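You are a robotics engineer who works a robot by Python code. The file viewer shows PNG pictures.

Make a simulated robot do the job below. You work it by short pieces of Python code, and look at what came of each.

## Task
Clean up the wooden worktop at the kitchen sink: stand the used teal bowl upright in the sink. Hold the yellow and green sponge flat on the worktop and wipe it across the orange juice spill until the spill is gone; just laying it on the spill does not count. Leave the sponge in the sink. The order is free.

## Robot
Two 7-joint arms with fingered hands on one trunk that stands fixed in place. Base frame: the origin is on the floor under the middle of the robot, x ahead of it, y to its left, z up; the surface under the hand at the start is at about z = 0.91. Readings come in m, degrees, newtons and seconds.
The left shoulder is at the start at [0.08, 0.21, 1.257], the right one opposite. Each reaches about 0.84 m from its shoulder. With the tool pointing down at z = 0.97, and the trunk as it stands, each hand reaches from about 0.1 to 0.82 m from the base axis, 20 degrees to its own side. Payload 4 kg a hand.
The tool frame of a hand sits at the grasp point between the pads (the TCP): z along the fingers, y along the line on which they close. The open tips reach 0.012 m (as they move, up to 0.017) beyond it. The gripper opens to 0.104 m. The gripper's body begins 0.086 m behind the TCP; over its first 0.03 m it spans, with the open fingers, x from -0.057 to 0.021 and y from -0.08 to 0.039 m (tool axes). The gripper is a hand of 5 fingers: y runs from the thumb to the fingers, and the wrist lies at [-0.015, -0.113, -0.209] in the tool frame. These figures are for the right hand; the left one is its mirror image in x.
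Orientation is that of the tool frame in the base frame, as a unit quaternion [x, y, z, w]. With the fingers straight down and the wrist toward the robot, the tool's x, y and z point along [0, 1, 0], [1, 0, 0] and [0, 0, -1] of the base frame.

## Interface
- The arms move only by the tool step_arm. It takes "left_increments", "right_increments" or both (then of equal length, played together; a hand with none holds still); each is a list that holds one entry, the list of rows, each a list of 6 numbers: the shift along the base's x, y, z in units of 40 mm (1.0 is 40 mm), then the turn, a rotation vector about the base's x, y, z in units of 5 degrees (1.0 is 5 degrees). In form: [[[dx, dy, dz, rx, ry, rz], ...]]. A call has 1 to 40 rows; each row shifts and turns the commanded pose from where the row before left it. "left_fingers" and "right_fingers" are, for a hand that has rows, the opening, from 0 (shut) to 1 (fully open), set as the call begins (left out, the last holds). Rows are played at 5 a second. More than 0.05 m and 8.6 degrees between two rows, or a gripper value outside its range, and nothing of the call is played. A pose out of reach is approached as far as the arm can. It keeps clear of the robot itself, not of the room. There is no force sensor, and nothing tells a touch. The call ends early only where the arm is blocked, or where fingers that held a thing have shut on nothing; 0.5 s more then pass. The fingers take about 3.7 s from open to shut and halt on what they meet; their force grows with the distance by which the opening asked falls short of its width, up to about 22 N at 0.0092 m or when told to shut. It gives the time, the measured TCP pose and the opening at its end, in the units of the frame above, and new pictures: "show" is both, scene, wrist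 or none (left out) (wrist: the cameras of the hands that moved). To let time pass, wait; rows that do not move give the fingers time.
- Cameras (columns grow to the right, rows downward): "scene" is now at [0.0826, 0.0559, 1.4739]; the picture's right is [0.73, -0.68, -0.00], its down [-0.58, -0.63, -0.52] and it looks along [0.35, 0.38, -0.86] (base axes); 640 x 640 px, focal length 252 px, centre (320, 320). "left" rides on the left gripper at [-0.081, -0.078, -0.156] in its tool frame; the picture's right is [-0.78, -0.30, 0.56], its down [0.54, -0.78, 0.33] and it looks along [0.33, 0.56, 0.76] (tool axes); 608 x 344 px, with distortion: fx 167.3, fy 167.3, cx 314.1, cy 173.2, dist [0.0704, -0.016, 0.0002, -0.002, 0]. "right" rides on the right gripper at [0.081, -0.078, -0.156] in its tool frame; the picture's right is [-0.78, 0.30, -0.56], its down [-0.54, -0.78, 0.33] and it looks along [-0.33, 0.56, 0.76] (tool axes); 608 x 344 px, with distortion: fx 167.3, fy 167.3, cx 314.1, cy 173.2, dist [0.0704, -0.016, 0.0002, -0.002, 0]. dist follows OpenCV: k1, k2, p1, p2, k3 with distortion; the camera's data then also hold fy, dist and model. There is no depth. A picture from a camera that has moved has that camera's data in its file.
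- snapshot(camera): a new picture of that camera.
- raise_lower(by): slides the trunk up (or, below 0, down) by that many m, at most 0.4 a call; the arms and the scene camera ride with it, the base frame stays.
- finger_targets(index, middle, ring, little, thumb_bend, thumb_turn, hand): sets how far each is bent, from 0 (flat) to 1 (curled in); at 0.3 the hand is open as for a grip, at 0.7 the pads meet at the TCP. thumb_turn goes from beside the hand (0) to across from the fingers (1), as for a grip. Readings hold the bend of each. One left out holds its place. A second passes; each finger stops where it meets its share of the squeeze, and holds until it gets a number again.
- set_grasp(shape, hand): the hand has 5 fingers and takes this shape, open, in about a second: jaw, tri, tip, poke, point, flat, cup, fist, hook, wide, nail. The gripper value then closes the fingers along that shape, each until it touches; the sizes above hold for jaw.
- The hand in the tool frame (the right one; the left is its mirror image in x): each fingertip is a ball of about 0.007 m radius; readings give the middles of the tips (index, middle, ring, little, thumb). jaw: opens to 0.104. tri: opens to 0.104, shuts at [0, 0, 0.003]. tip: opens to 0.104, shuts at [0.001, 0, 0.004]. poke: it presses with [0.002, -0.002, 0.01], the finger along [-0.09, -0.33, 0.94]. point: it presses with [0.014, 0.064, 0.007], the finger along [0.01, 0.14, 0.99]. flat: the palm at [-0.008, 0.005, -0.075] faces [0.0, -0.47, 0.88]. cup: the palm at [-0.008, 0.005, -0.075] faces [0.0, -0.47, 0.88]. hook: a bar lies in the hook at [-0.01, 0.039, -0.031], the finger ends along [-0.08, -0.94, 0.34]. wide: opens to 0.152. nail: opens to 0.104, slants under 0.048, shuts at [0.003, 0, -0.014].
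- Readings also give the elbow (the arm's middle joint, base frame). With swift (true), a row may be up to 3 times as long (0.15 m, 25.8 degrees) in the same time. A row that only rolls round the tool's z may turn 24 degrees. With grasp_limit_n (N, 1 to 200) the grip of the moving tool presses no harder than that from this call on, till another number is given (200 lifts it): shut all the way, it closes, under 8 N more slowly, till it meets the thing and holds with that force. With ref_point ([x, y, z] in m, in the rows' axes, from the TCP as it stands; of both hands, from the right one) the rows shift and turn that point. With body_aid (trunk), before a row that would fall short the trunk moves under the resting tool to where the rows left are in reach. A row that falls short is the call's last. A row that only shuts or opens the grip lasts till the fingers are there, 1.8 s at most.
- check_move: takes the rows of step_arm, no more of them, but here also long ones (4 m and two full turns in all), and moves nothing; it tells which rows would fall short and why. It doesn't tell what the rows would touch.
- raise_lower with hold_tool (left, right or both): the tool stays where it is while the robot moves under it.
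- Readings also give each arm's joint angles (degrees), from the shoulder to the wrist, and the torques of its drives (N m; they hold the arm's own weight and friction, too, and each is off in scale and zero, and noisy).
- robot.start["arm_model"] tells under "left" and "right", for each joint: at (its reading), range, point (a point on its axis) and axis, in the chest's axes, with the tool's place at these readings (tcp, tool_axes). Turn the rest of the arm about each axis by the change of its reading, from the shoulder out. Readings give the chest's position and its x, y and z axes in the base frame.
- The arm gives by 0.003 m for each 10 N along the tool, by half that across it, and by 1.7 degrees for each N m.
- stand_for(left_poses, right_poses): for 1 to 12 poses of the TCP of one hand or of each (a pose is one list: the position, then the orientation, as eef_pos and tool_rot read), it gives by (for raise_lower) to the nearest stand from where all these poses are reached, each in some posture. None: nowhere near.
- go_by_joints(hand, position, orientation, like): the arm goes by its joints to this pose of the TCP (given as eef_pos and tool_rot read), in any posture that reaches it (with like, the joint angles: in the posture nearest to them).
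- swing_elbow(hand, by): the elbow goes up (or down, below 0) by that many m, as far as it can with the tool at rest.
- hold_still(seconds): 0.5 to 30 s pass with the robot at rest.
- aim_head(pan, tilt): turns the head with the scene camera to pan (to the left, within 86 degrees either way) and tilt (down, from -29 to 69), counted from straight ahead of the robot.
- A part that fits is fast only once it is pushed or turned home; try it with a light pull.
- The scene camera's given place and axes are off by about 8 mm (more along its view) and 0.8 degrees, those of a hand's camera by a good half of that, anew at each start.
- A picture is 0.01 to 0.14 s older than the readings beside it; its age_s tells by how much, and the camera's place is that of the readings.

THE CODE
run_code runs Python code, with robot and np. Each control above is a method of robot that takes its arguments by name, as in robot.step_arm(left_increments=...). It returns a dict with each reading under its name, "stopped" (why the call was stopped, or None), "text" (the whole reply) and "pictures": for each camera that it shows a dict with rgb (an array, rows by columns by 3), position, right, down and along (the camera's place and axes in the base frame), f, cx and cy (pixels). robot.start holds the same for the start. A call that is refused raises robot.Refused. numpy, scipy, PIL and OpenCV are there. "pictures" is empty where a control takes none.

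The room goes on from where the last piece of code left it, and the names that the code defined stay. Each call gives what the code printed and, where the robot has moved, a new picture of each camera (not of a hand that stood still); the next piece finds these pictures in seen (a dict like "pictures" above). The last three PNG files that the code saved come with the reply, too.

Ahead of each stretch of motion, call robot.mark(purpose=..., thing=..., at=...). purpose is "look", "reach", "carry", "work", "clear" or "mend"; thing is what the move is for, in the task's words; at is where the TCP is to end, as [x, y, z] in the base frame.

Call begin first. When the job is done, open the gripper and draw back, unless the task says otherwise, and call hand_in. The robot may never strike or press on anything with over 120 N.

Request:
begin()

```text
The code runs in /workdir/runs/start0.
time_s: 0.0
left_eef_pos: [0.2549, 0.3948, 1.118]
left_tool_rot: [0.706, 0.708, -0.003, 0.001]
left_finger_gap: 0.1036
left_shape: jaw
left_bend: [0.3, 0.3, 0.3, 0.3, 0.3, 0.97]
left_fingertips: [[-0.0058, 0.0565, 0.003], [0.0109, 0.0595, 0.0035], [0.028, 0.0604, -0.0001], [0.0434, 0.0568, -0.0193], [0.0003, -0.0583, 0.0021]]
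left_joint angles: [-56.7, -66.4, 127.0, 129.6, 93.6, -95.8, -0.2]
left_joint torques: [0.43, -8.03, 2.93, -1.05, -0.03, 0.95, 0.0]
left_elbow: [-0.0804, 0.427, 1.1258]
right_eef_pos: [0.5599, 0.048, 1.0815]
right_tool_rot: [0.707, 0.707, -0.001, -0.002]
right_finger_gap: 0.1039
right_shape: jaw
right_bend: [0.3, 0.3, 0.3, 0.3, 0.3, 0.97]
right_fingertips: [[0.0059, 0.0578, 0.0031], [-0.011, 0.0597, 0.0039], [-0.0279, 0.0589, -0.0001], [-0.0429, 0.0568, -0.0188], [0.0005, -0.0595, 0.0016]]
right_joint angles: [-4.7, 66.9, -49.4, 78.9, 20.7, -100.8, 52.4]
right_joint torques: [1.02, 14.6, 2.95, 3.97, -0.44, 0.63, 0.02]
right_elbow: [0.3513, -0.204, 1.127]
trunk travel left (down, up): [-0.632, 0.208]
chest position: [0.002, 0.001, 1.2565]
chest axes: [[1.0, 0.0, -0.0018], [0.0, 1.0, -0.0013], [0.0018, 0.0013, 1.0]]
head pan, tilt: [47.2, 58.7]
at 0 s; pictures: scene, right, left
```

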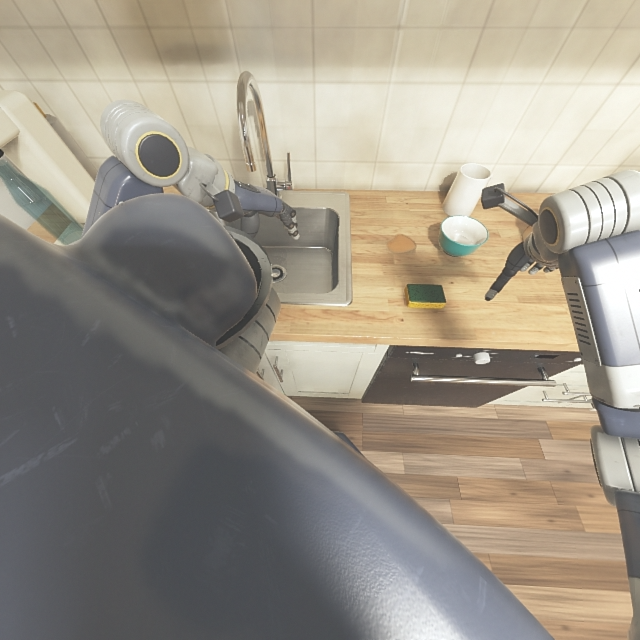

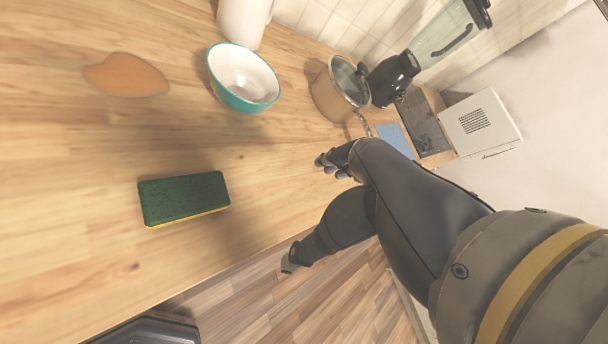

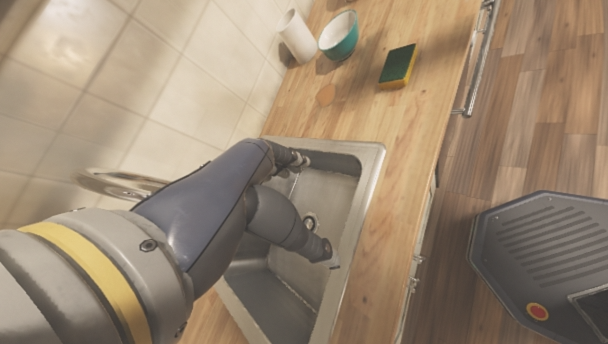

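```python
import cv2, json
from PIL import Image
S=robot.start
print(S.keys())
for k,p in S['pictures'].items():
    print(k,{a:(b if a!='rgb' else b.shape) for a,b in p.items()})
print(S['arm_model'])
def crop(p,box,s,name):
    im=Image.fromarray(np.asarray(p['rgb']).astype(np.uint8)).crop(box)
    im=im.resize((im.width*s,im.height*s),Image.BICUBIC); im.save(name)
P0=S['pictures']
crop(P0['scene'],(220,140,540,360),4,'a.png')
crop(P0['right'],(60,0,380,260),4,'b.png')
crop(P0['left'],(200,0,500,344),3,'c.png')
```

```text
dict_keys(['stopped', 'text', 'time_s', 'left_eef_pos', 'left_tool_rot', 'left_finger_gap', 'left_shape', 'left_bend', 'left_fingertips', 'left_joint angles', 'left_joint torques', 'left_elbow', 'right_eef_pos', 'right_tool_rot', 'right_finger_gap', 'right_shape', 'right_bend', 'right_fingertips', 'right_joint angles', 'right_joint torques', 'right_elbow', 'trunk travel left (down, up)', 'chest position', 'chest axes', 'head pan, tilt', 'pictures', 'arm_model'])
scene {'position': array([0.0826, 0.0559, 1.4739]), 'right': array([ 7.336e-01, -6.796e-01, -4.000e-04]), 'down': array([-0.5817, -0.6276, -0.5175]), 'along': array([ 0.3515,  0.3799, -0.8557]), 'f': 252.4, 'cx': 320.0, 'cy': 320.0, 'age_s': 0.073, 'rgb': (640, 640, 3)}
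right {'position': array([0.4812, 0.1295, 1.2367]), 'right': array([ 0.2969, -0.7762,  0.5563]), 'down': array([-0.7774, -0.5347, -0.3312]), 'along': array([ 0.5546, -0.3342, -0.7622]), 'f': 167.3, 'cx': 314.1, 'cy': 173.2, 'fy': 167.3, 'dist': array([ 0.0704, -0.016 ,  0.0002, -0.002 ,  0.    ]), 'model': 'radial', 'age_s': 0.092, 'rgb': (344, 608, 3)}
left {'position': array([0.1776, 0.3136, 1.2737]), 'right': array([-0.2971, -0.7774, -0.5544]), 'down': array([-0.7773,  0.534 , -0.3324]), 'along': array([ 0.5545,  0.3321, -0.763 ]), 'f': 167.3, 'cx': 314.1, 'cy': 173.2, 'fy': 167.3, 'dist': array([ 0.0704, -0.016 ,  0.0002, -0.002 ,  0.    ]), 'model': 'radial', 'age_s': 0.068, 'rgb': (344, 608, 3)}
{'left': {'at': [-56.68, -66.43, 126.97, 129.61, 93.63, -95.82, -0.17], 'range': [[-107.0, 107.0], [-66.0, 124.0], [-147.0, 147.0], [2.0, 147.0], [-164.0, 164.0], [-115.0, 115.0], [-172.0, 172.0]], 'point': [[0.0776, 0.2082, 0.0705], [0.0778, 0.2083, 0.0005], [0.0325, 0.2773, -0.0355], [-0.0838, 0.4255, -0.1305], [-0.0125, 0.4059, -0.066], [0.1369, 0.4066, 0.0729], [0.1791, 0.4067, 0.0171]], 'axis': [[-0.0018, -0.0013, 1.0], [-0.8356, -0.5494, -0.0022], [0.5028, -0.7664, 0.3997], [0.6793, 0.0645, -0.731], [-0.7324, -0.0037, -0.6809], [0.0035, -1.0, 0.0017], [-0.6032, -0.0007, 0.7976]], 'slides': [False, False, False, False, False, False, False], 'tcp': [0.2507, 0.3918, -0.1361], 'tool_axes': [[-0.0012, 1.0, 0.0], [1.0, 0.0012, 0.0017], [0.0017, 0.0, -1.0]]}, 'right': {'at': [-4.69, 66.85, -49.45, 78.95, 20.68, -100.84, 52.41], 'range': [[-107.0, 107.0], [-66.0, 124.0], [-147.0, 147.0], [2.0, 147.0], [-164.0, 164.0], [-115.0, 115.0], [-172.0, 172.0]], 'point': [[0.0776, -0.2118, 0.07], [0.0778, -0.2117, 0.0], [0.1603, -0.2049, -0.0353], [0.3491, -0.2045, -0.1294], [0.3667, -0.1284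, -0.0702], [0.4409, 0.0302, 0.0345], [0.4832, 0.0304, -0.0214]], 'axis': [[0.0018, 0.0013, -1.0], [0.0818, -0.9966, -0.0012], [0.9171, 0.0757, -0.3914], [0.3496, -0.6244, 0.6984], [0.3637, 0.7775, 0.513], [0.6321, -0.6106, 0.4772], [0.6036, 0.0018, -0.7973]], 'slides': [False, False, False, False, False, False, False], 'tcp': [0.5549, 0.0457, -0.1745], 'tool_axes': [[-0.0005, 1.0, 0.0018], [1.0, 0.0005, 0.0023], [0.0022, 0.0018, -1.0]]}}
at 0 s; pictures: a.png, b.png, c.png
```

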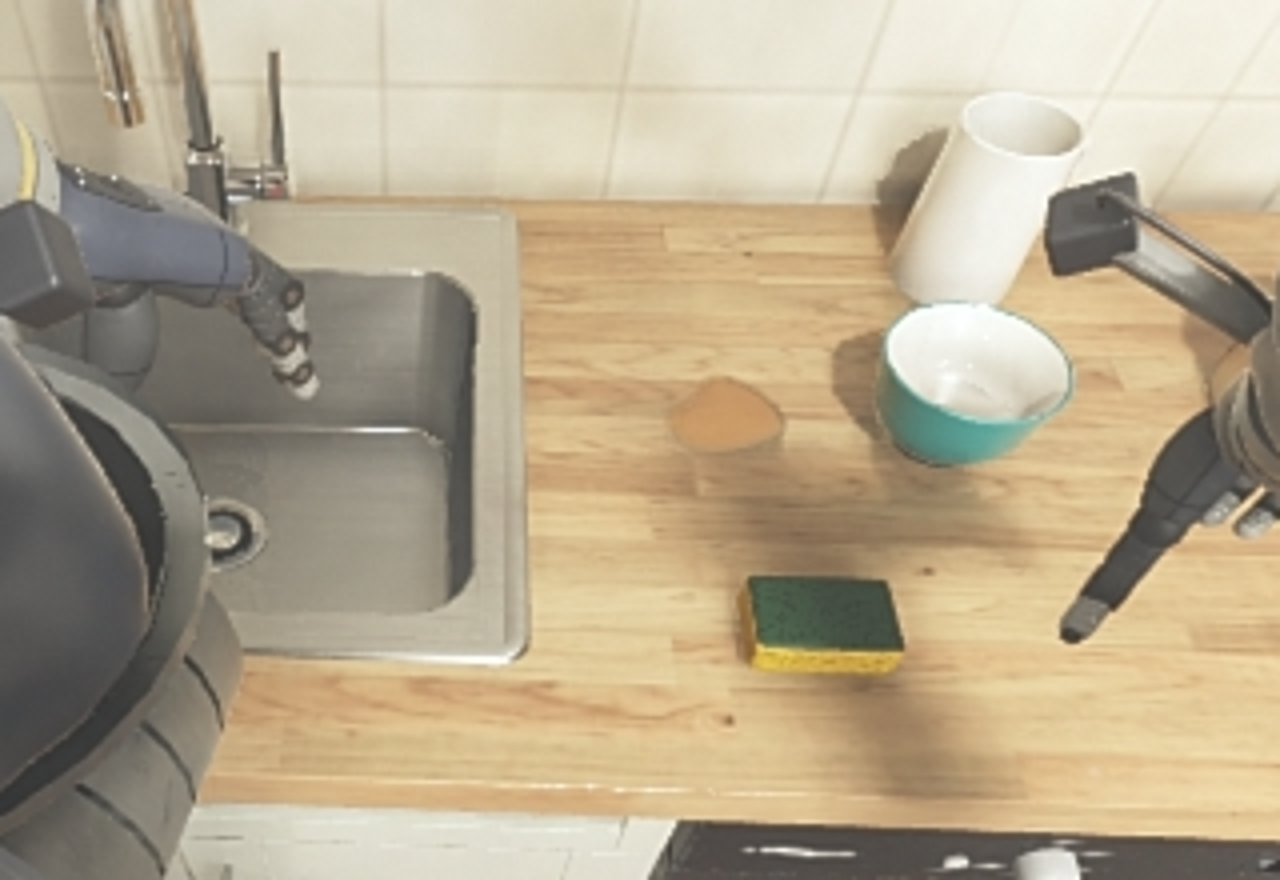

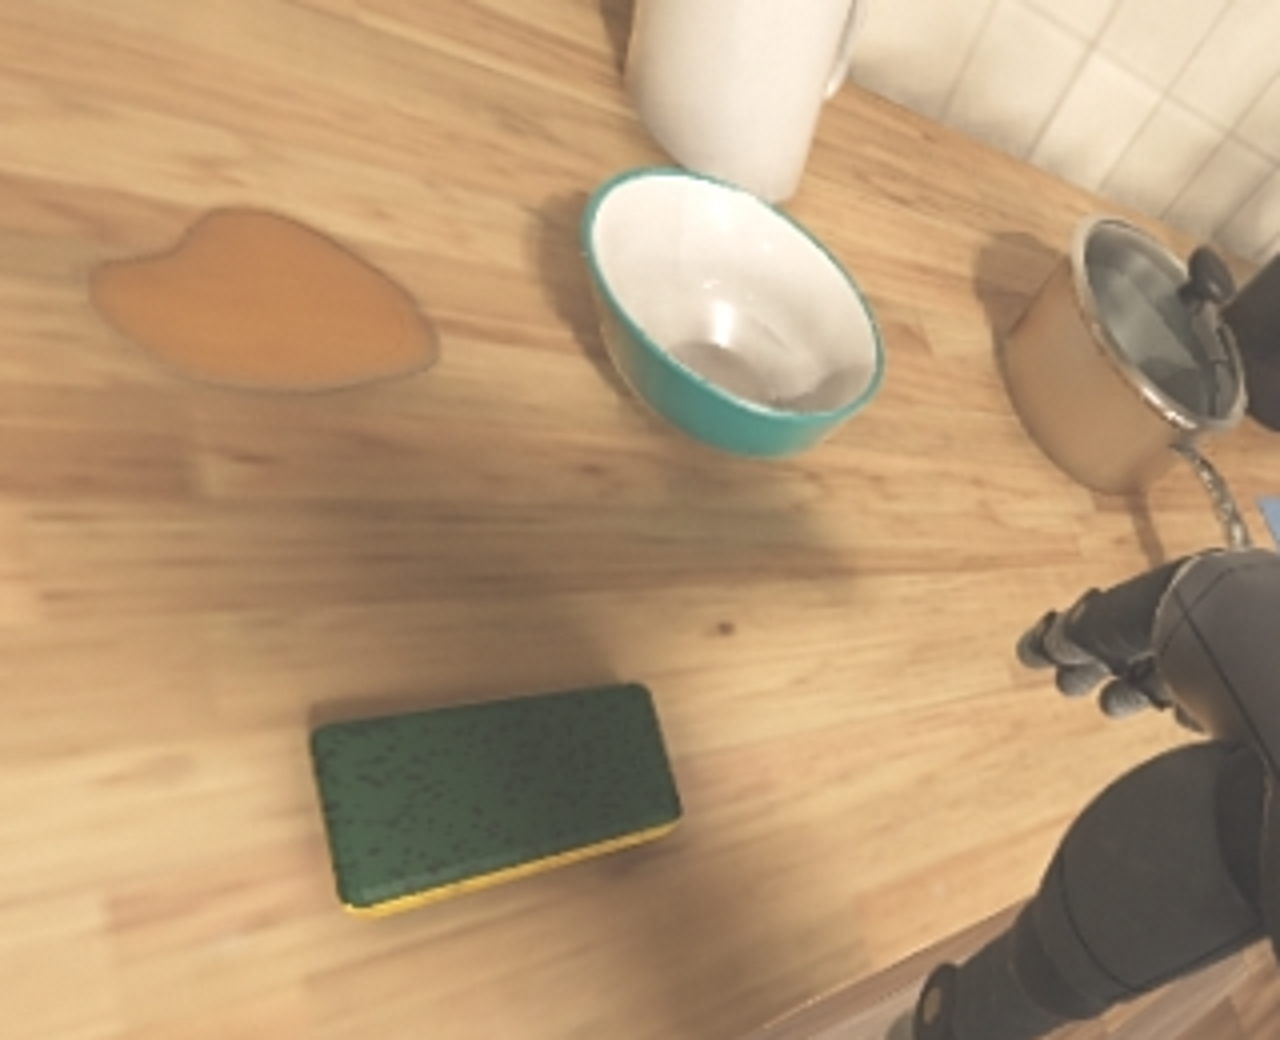

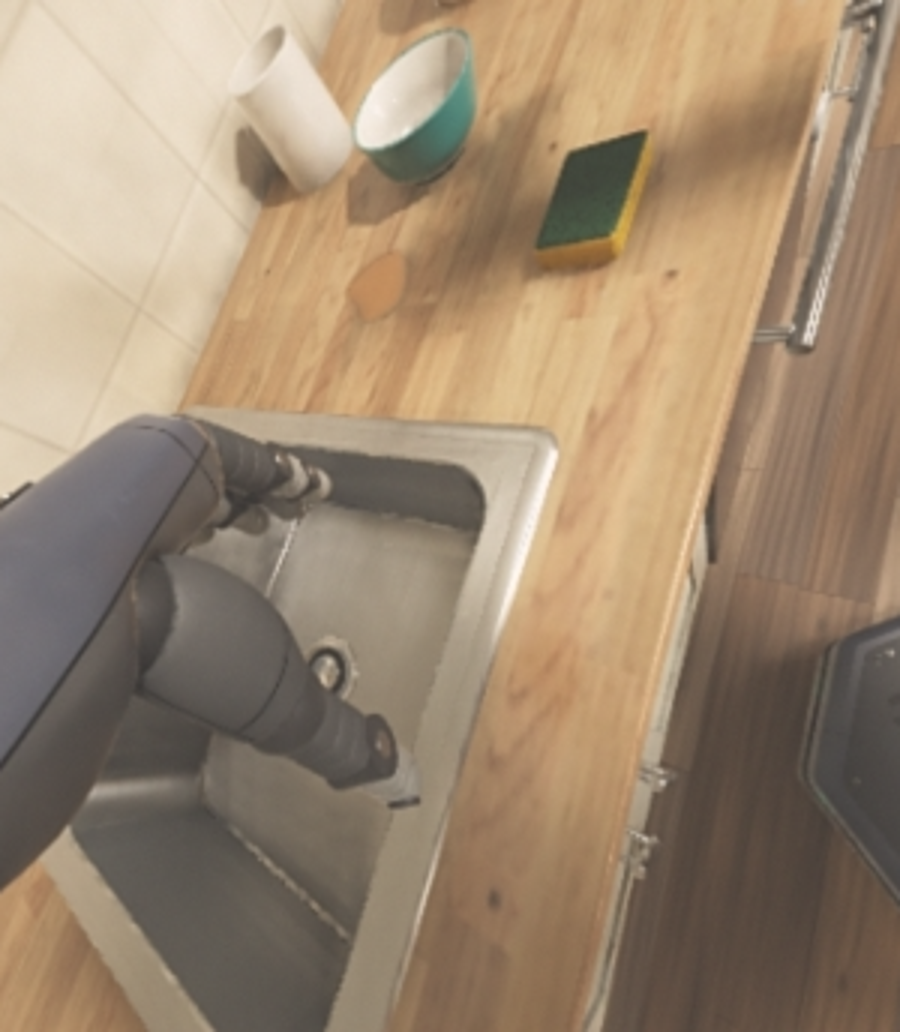

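```python
from scipy.spatial.transform import Rotation as Rot
def KD(p):
    K=np.array([[p['f'],0,p['cx']],[0,p.get('fy',p['f']),p['cy']],[0,0,1.]])
    return K,np.array(p.get('dist',np.zeros(5)),float)
def Rm(p): return np.array([p['right'],p['down'],p['along']]).T
def ray(p,uv):
    K,D=KD(p)
    n=cv2.undistortPointsIter(np.array([[uv]],float),K,D,None,None,(3,100,1e-9))[0,0] if hasattr(cv2,'undistortPointsIter') else cv2.undistortPoints(np.array([[uv]],float),K,D)[0,0]
    d=Rm(p)@np.array([n[0],n[1],1]); return np.array(p['position']),d/np.linalg.norm(d)
def onz(p,uv,z):
    o,d=ray(p,uv); return o+d*(z-o[2])/d[2]
def tri(*obs):
    A=np.zeros((3,3));b=np.zeros(3);rs=[]
    for p,uv in obs:
        o,d=ray(p,uv);M=np.eye(3)-np.outer(d,d);A+=M;b+=M@o;rs.append((o,M))
    x=np.linalg.solve(A,b)
    return x.round(4),[round(float(np.linalg.norm(M@(x-o))),4) for o,M in rs]
def proj(p,X):
    X=np.atleast_2d(X);c=(X-np.array(p['position']))@Rm(p)
    K,D=KD(p);x=c[:,0]/c[:,2];y=c[:,1]/c[:,2];r2=x*x+y*y
    k=1+D[0]*r2+D[1]*r2**2
    xd=x*k+2*D[2]*x*y+D[3]*(r2+2*x*x); yd=y*k+D[2]*(r2+2*y*y)+2*D[3]*x*y
    uv=np.c_[K[0,0]*xd+K[0,2],K[1,1]*yd+K[1,2]]
    bad=(c[:,2]<=0.01)|((r2>5)&(D[0]!=0)); uv[bad]=-1000
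    return uv
def ortho(p,z,x0,x1,y0,y1,res=0.001,name=None,grid=0.05):
    # picture: up = +x, left = +y
    xs=np.arange(x1,x0,-res);ys=np.arange(y1,y0,-res)
    Y,X=np.meshgrid(ys,xs);uv=proj(p,np.c_[X.ravel(),Y.ravel(),np.full(X.size,z)]).astype(np.float32)
    im=cv2.remap(np.asarray(p['rgb']).astype(np.uint8),uv[:,0].reshape(X.shape),uv[:,1].reshape(X.shape),cv2.INTER_CUBIC)
    im=np.ascontiguousarray(im)
    if grid:
        for gx in np.arange(np.ceil(x0/grid)*grid,x1,grid):
            r=int(round((x1-gx)/res));cv2.putText(im,'%.2f'%gx,(0,r),0,0.4,(0,0,255),1)
            for gy in np.arange(np.ceil(y0/grid)*grid,y1,grid):
                c=int(round((y1-gy)/res));cv2.drawMarker(im,(c,r),(0,0,255),0,5,1)
        for gy in np.arange(np.ceil(y0/grid)*grid,y1,grid):
            cv2.putText(im,'%.2f'%gy,(int(round((y1-gy)/res))-12,12),0,0.4,(0,0,255),1)
    if name: Image.fromarray(im).save(name)
    return im
sc,ri,le=P0['scene'],P0['right'],P0['left']
A=lambda u,v:(220+u/4-.5,140+v/4-.5)
B=lambda u,v:(60+u/4-.5,v/4-.5)
C=lambda u,v:(200+u/3-.5,v/3-.5)
print('knot1',tri((sc,A(927,571)),(ri,B(724,628)),(le,C(553,146))))
print('knot2',tri((sc,A(728,720)),(le,C(671,273))))
print('knot3',tri((sc,A(747,254)),(le,C(268,271))))
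print('sp far-left',tri((sc,A(749,577)),(ri,B(311,730)),(le,C(535,249))))
print('sp far-right',tri((sc,A(887,580)),(ri,B(645,683)),(le,C(568,152))))
print('sp near-right',tri((sc,A(904,650)),(ri,B(683,815)),(le,C(648,129))))
print('sp near-left',tri((sc,A(757,646)),(ri,B(342,908)),(le,C(613,236))))
print('drain',tri((sc,A(222,534)),(le,C(328,670))))
print('sink corner',tri((sc,A(522,658)),(le,C(553,432))))
ims=[ortho(p,0.91,0.0,0.9,-0.1,0.9,0.001,n) for p,n in ((sc,'a.png'),(ri,'b.png'),(le,'c.png'))]
```

```text
knot1 (array([0.6433, 0.1432, 0.9305]), [0.0091, 0.0048, 0.0053])
knot2 (array([0.4581, 0.1595, 0.92  ]), [0.0054, 0.0054])
knot3 (array([0.86  , 0.4453, 0.9184]), [0.0059, 0.0059])
sp far-left (array([0.5296, 0.2148, 0.9549]), [0.0077, 0.0028, 0.0059])
sp far-right (array([0.5917, 0.1525, 0.9556]), [0.0086, 0.0041, 0.0055])
sp near-right (array([0.5534, 0.1137, 0.9543]), [0.008, 0.004, 0.0056])
sp near-left (array([0.49  , 0.177 , 0.9542]), [0.0068, 0.0024, 0.0058])
drain (array([0.3657, 0.5956, 0.8105]), [0.0041, 0.0041])
sink corner (array([0.3974, 0.2826, 0.9208]), [0.0042, 0.0042])
at 0 s; pictures: a.png, b.png, c.png
```

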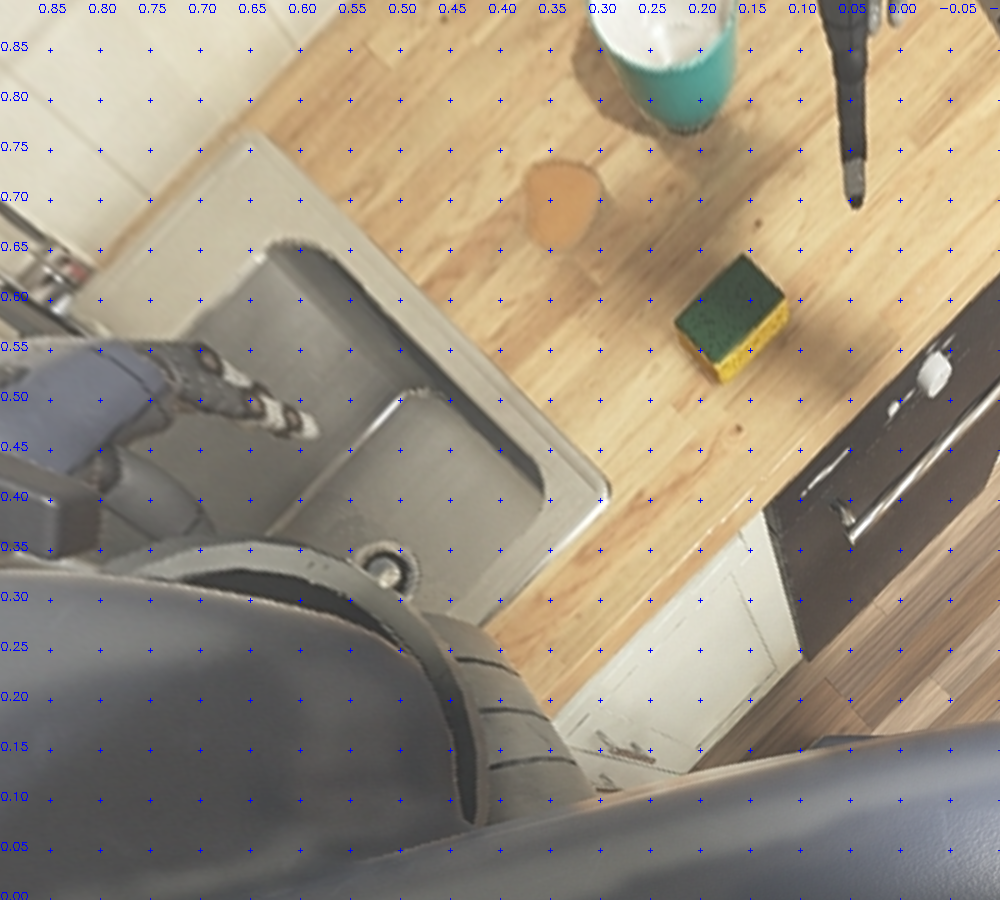

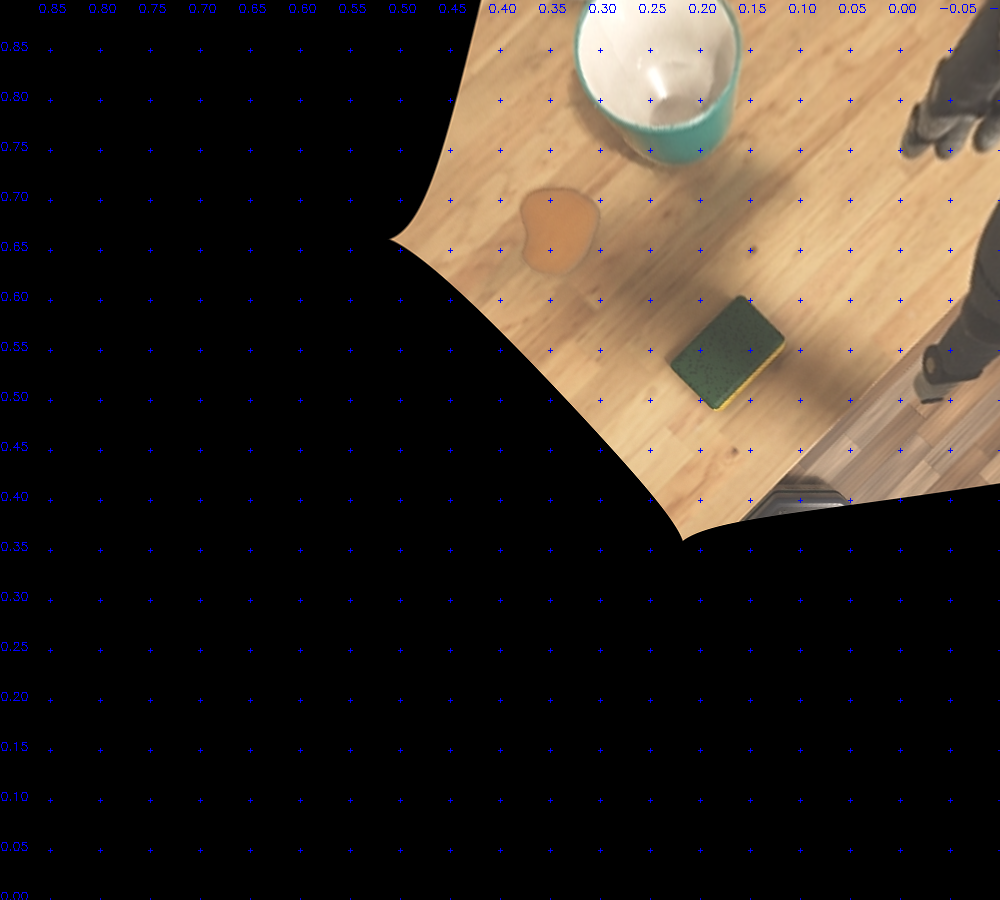

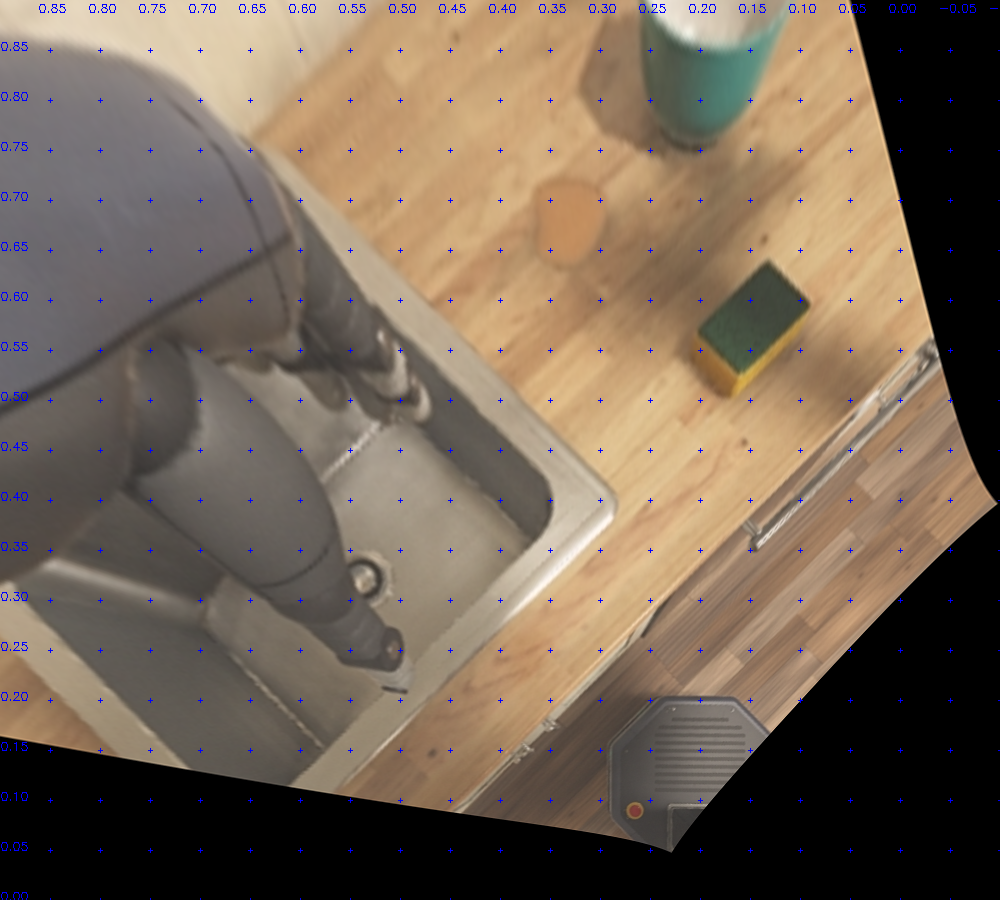

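```python
def tips(r,h):
    R=Rot.from_quat(r[h+'_tool_rot']).as_matrix()
    return np.array(r[h+'_eef_pos'])+np.array(r[h+'_fingertips'])@R.T
def show(p,box,s,name=None,pts=None,lines=None):
    im=Image.fromarray(np.asarray(p['rgb']).astype(np.uint8)).crop(box)
    im=np.array(im.resize((im.width*s,im.height*s),Image.BICUBIC))
    f=lambda uv:((uv[0]+.5-box[0])*s,(uv[1]+.5-box[1])*s)
    if pts is not None:
        for uv in proj(p,pts):
            x,y=f(uv); cv2.drawMarker(im,(int(x),int(y)),(255,0,0),0,9,1)
    for L in (lines or []):
        uv=proj(p,L); ok=uv[:,0]>-999
        q=np.array([f(u) for u in uv[ok]]).astype(np.int32)
        if len(q)>1: cv2.polylines(im,[q],False,(255,0,255),1)
    if name: Image.fromarray(im).save(name)
    return im
T=np.r_[tips(S,'left'),tips(S,'right')]
print(proj(sc,T)); print(proj(ri,T[5:])); print(proj(le,T[:5]))
a=show(sc,(260,190,330,260),8,None,T);b=show(sc,(475,245,545,315),8,None,T)
Image.fromarray(np.hstack([a,b])).save('a.png')
a=show(ri,(260,135,380,285),5,None,T[5:]);b=show(le,(250,135,370,285),5,None,T[:5])
Image.fromarray(np.hstack([a,b])).save('b.png')
```

```text
[[291.29957145 243.21477294]
 [287.29253567 238.62945485]
 [282.24804996 232.95240297]
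 [274.92024005 222.35873805]
 [242.09517207 270.11067777]
 [509.10138386 269.50935658]
 [517.17034633 273.83358705]
 [526.46229261 277.3705617 ]
 [540.44301568 275.89788477]
 [483.55939796 301.83053114]]
[[322.40136631 163.25947852]
 [331.78955862 169.3004354 ]
 [342.57239305 175.36721186]
 [360.28998324 178.07398065]
 [293.90828919 260.30026895]]
[[306.18208744 164.94396284]
 [296.50525999 170.22826276]
 [285.50561406 175.56405769]
 [267.38330762 179.29996308]
 [334.00464885 260.69280515]]
at 0 s; pictures: a.png, b.png
```

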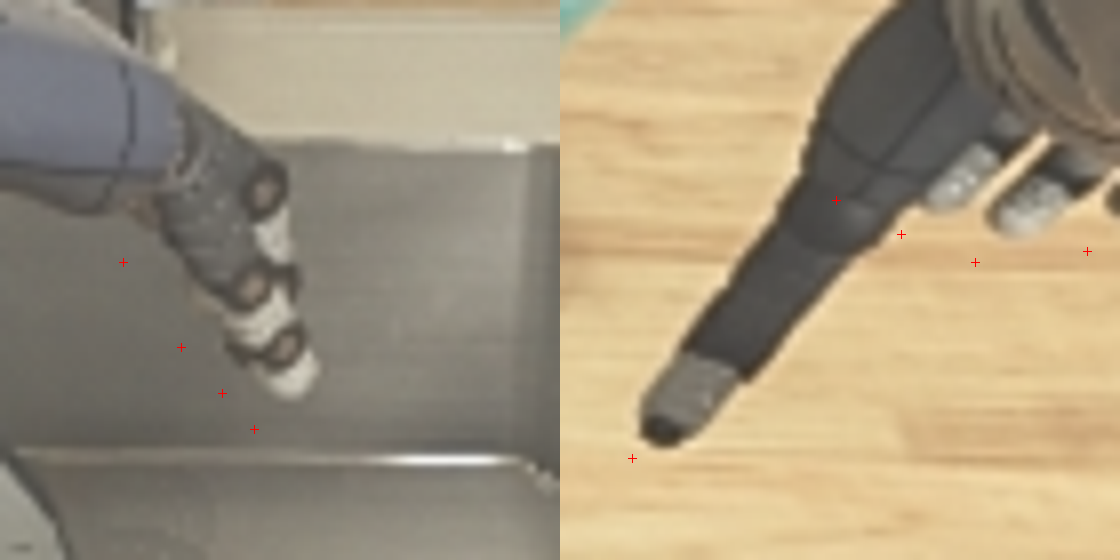

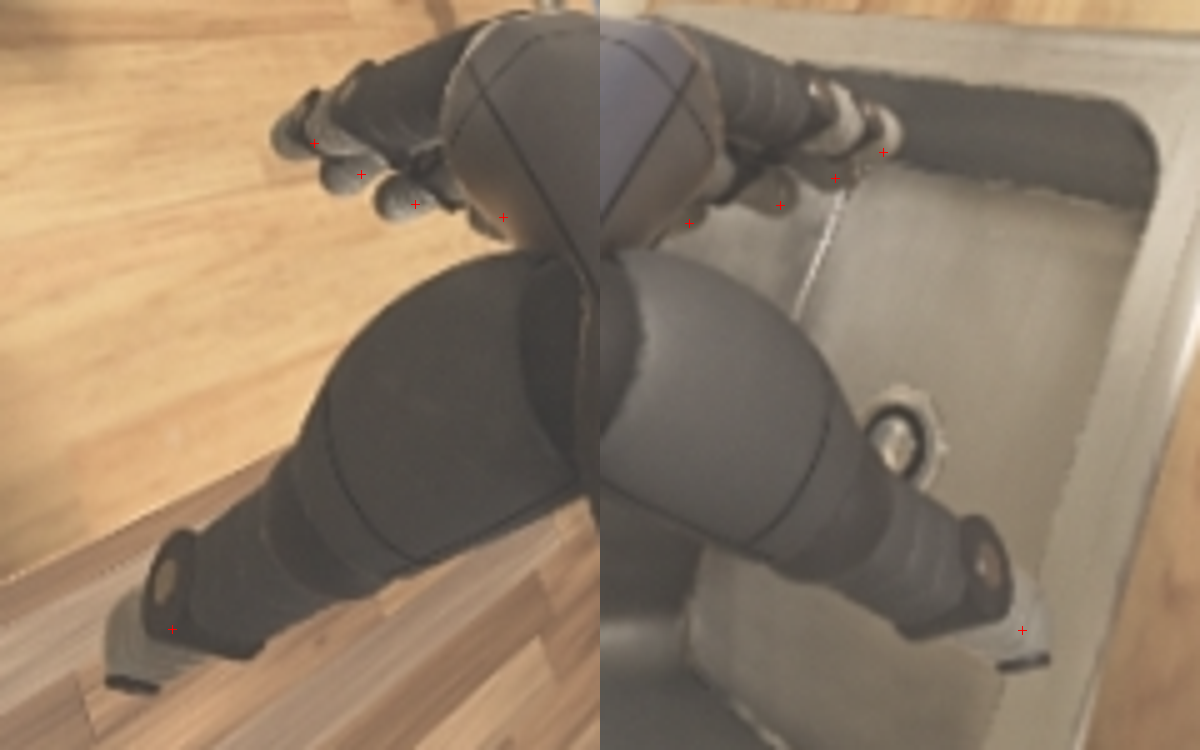

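```python
from scipy.optimize import least_squares
def avg(cam,n=4):
    ps=[robot.snapshot(camera=cam)['pictures'][cam] for i in range(n)]
    p=dict(ps[0]);p['rgb']=np.mean([q['rgb'] for q in ps],0);return p
sc,ri,le=avg('scene'),avg('right'),avg('left')
def hp(im):
    g=cv2.cvtColor(im,cv2.COLOR_RGB2GRAY).astype(np.float32)
    return cv2.GaussianBlur(g,(0,0),2)-cv2.GaussianBlur(g,(0,0),10)
def adj(p,d):
    q=dict(p);R=Rm(p);U,_,V=np.linalg.svd(R);R=U@V
    q['position']=np.array(p['position'])+R@d[:3];R2=R@Rot.from_rotvec(d[3:]).as_matrix()
    q['right'],q['down'],q['along']=R2.T;return q
cams={'s':sc,'r':ri,'l':le}
fix=[('s',T[0],(295.75,236.0),1),('s',T[9],(488,297),1),('s',T[6],(522.6,268),1),('s',T[7],(531.5,270.75),1),
('r',T[5],(318.1,161.9),1.2),('r',T[6],(328.1,169.3),1.2),('r',T[7],(339.1,174.3),1.2),('r',T[9],(288.3,263.5),2.5),
('l',T[0],(305.5,160.5),1.5),('l',T[1],(295.1,168.1),1.2),('l',T[2],(284.7,173.1),1.2),('l',T[4],(331.9,259.5),2.5)]
free=[('p',{'s':A(927,571),'r':B(724,628),'l':C(553,146)}),('p',{'s':A(728,720),'l':C(671,273)}),('p',{'s':A(747,254),'l':C(268,271)}),
('t',{'s':A(749,577),'r':B(311,730),'l':C(535,249)}),('t',{'s':A(887,580),'r':B(645,683),'l':C(568,152)}),('t',{'s':A(904,650),'r':B(683,815),'l':C(648,129)}),('t',{'s':A(757,646),'r':B(342,908),'l':C(613,236)}),
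('f',{'s':A(222,534),'l':C(328,670)})]
def BA(free):
    x0=np.r_[np.zeros(18),0.91,0.945,np.concatenate([tri(*[(cams[c],uv) for c,uv in o.items()])[0] for k,o in free])]
    def f(x):
        cs={c:adj(cams[c],x[6*i:6*i+6]) for i,c in enumerate('srl')}
        r=[x[:6]/np.r_[.005,.005,.008,[.009]*3],x[6:12]/np.r_[.003,.003,.0045,[.005]*3],x[12:18]/np.r_[.003,.003,.0045,[.005]*3],[(x[18]-.91)/.01]]
        for c,X,uv,s in fix: r.append((proj(cs[c],X)[0]-uv)/s)
        for j,(k,o) in enumerate(free):
            X=x[20+3*j:23+3*j]
            for c,uv in o.items(): r.append((proj(cs[c],X)[0]-uv)/(0.5 if k=='p' else 0.8))
            if k=='p': r.append([(X[2]-x[18])/.0003])
            if k=='t': r.append([(X[2]-x[19])/.0005])
        return np.concatenate(r)
    s=least_squares(f,x0,loss='soft_l1',x_scale=0.01)
    cov=np.linalg.inv(s.jac.T@s.jac)
    return s,np.sqrt(np.diag(cov))
s,sd=BA(free);x=s.x
np.set_printoptions(precision=4,suppress=True,linewidth=150)
print(s.cost,x[:18].reshape(3,6),x[18:20],sd[18:20],x[20:].reshape(-1,3),sd[-3:])
cs={c:adj(cams[c],x[6*i:6*i+6]) for i,c in enumerate('srl')}
ims=[ortho(cs[c],x[18],0.3,0.95,-0.05,0.6,0.001,n) for c,n in (('s','a.png'),('r','b.png'),('l','c.png'))]
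```

```text
8.33471750494417 [[-0.0056  0.0069  0.0025 -0.0082 -0.0027 -0.0005]
 [ 0.0046  0.0007  0.0051 -0.0008  0.0035  0.0002]
 [ 0.001   0.002   0.0014 -0.0056  0.001  -0.0022]] [0.9107 0.937 ] [0.0041 0.0033] [[0.6535 0.1408 0.9107]
 [0.4538 0.1595 0.9107]
 [0.8496 0.4461 0.9107]
 [0.5346 0.2151 0.937 ]
 [0.5997 0.1505 0.937 ]
 [0.5593 0.1101 0.937 ]
 [0.4934 0.1754 0.937 ]
 [0.3746 0.6255 0.7606]] [0.014  0.024  0.0356]
at 0 s; pictures: a.png, b.png, c.png
```

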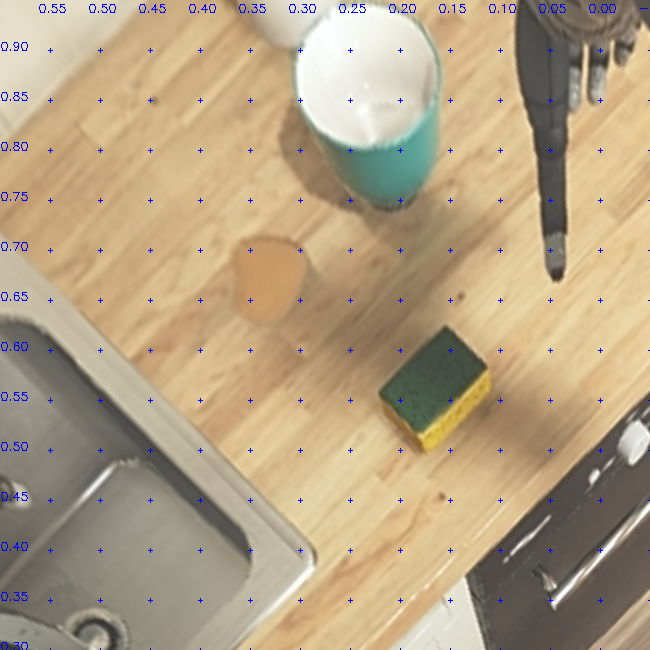

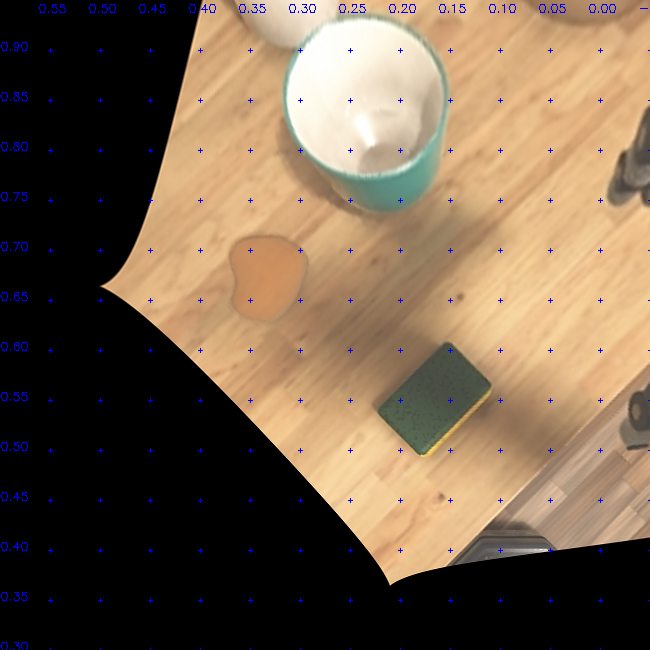

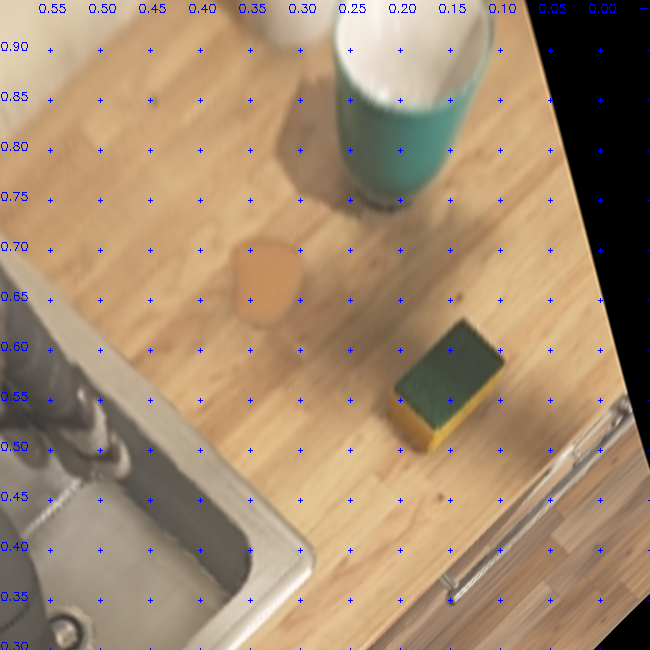

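```python
z0=x[18]
X0,X1,Y0,Y1=0.05,0.98,-0.1,0.65
O={c:hp(ortho(cs[c],z0,X0,X1,Y0,Y1,0.001,None,0)) for c in 'srl'}
RGB={c:ortho(cs[c],z0,X0,X1,Y0,Y1,0.001,None,0).astype(float) for c in 'srl'}
wood={c:((RGB[c][...,0]-RGB[c][...,2])>30)&(RGB[c][...,0]>120)&(RGB[c][...,2]>75) for c in 'srl'}
gx=np.arange(X1,X0,-.001)[:,None];gy=np.arange(Y1,Y0,-.001)[None,:]
top=(gx*0.695+gy*0.719>0.39)
auto=[];h=22;m=6
for r in range(40,O['s'].shape[0]-40,30):
    for c in range(40,O['s'].shape[1]-40,30):
        ok=[k for k in 'lrs' if (wood[k]&top)[r-h-m:r+h+m,c-h-m:c+h+m].all()]
        if len(ok)<2: continue
        ref=ok[0];t=O[ref][r-h:r+h+1,c-h:c+h+1]
        o={ref:tuple(proj(cs[ref],[X1-r*.001,Y1-c*.001,z0])[0])}
        for k in ok[1:]:
            R=cv2.matchTemplate(O[k][r-h-m:r+h+m+1,c-h-m:c+h+m+1],t,cv2.TM_CCOEFF_NORMED)
            i,j=np.unravel_index(R.argmax(),R.shape)
            if R.max()<0.85 or min(i,j)<1 or max(i,j)>2*m-1: continue
            g=np.array([R[i+1,j]-R[i-1,j],R[i,j+1]-R[i,j-1]])/2
            hxy=(R[i+1,j+1]+R[i-1,j-1]-R[i+1,j-1]-R[i-1,j+1])/4
            H=np.array([[R[i+1,j]+R[i-1,j]-2*R[i,j],hxy],[hxy,R[i,j+1]+R[i,j-1]-2*R[i,j]]])
            if np.linalg.eigvalsh(-H).min()<0.006: continue
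            d=-np.linalg.solve(H,g)+[i-m,j-m]
            o[k]=tuple(proj(cs[k],[X1-(r+d[0])*.001,Y1-(c+d[1])*.001,z0])[0])
        if len(o)>1: auto.append(('p',o))
print(len(auto))
s,sd=BA(free+auto[::max(1,len(auto)//45)]);x=s.x
print(s.cost,x[:18].reshape(3,6),x[18:20],sd[18:20],x[20:44].reshape(-1,3),sd[41:44])
cs={c:adj(cams[c],x[6*i:6*i+6]) for i,c in enumerate('srl')}
DC={'scene':x[:6].copy(),'right':x[6:12].copy(),'left':x[12:18].copy()}
a=show(sc,(430,200,500,270),8);b=show(ri,(200,38,290,118),7);c=show(le,(305,0,375,70),8)
Image.fromarray(np.hstack([a,b,c])).save('a.png')
show(le,(195,125,400,344),5,'b.png');show(sc,(215,60,365,320),4,'c.png');
```

```text
101
21.583309064289413 [[-0.006   0.0086  0.0022 -0.0051 -0.0034  0.0013]
 [ 0.0036  0.0003  0.0036 -0.0009  0.0082 -0.0023]
 [ 0.0018  0.0018  0.0002 -0.0058 -0.0026  0.0005]] [0.9093 0.937 ] [0.0026 0.0027] [[0.6544 0.1407 0.9093]
 [0.4542 0.1595 0.9093]
 [0.8537 0.4477 0.9093]
 [0.5342 0.2152 0.937 ]
 [0.5995 0.1505 0.937 ]
 [0.559  0.1101 0.937 ]
 [0.493  0.1755 0.937 ]
 [0.375  0.6273 0.7613]] [0.0115 0.0195 0.0277]
at 0 s; pictures: a.png, b.png, c.png
```

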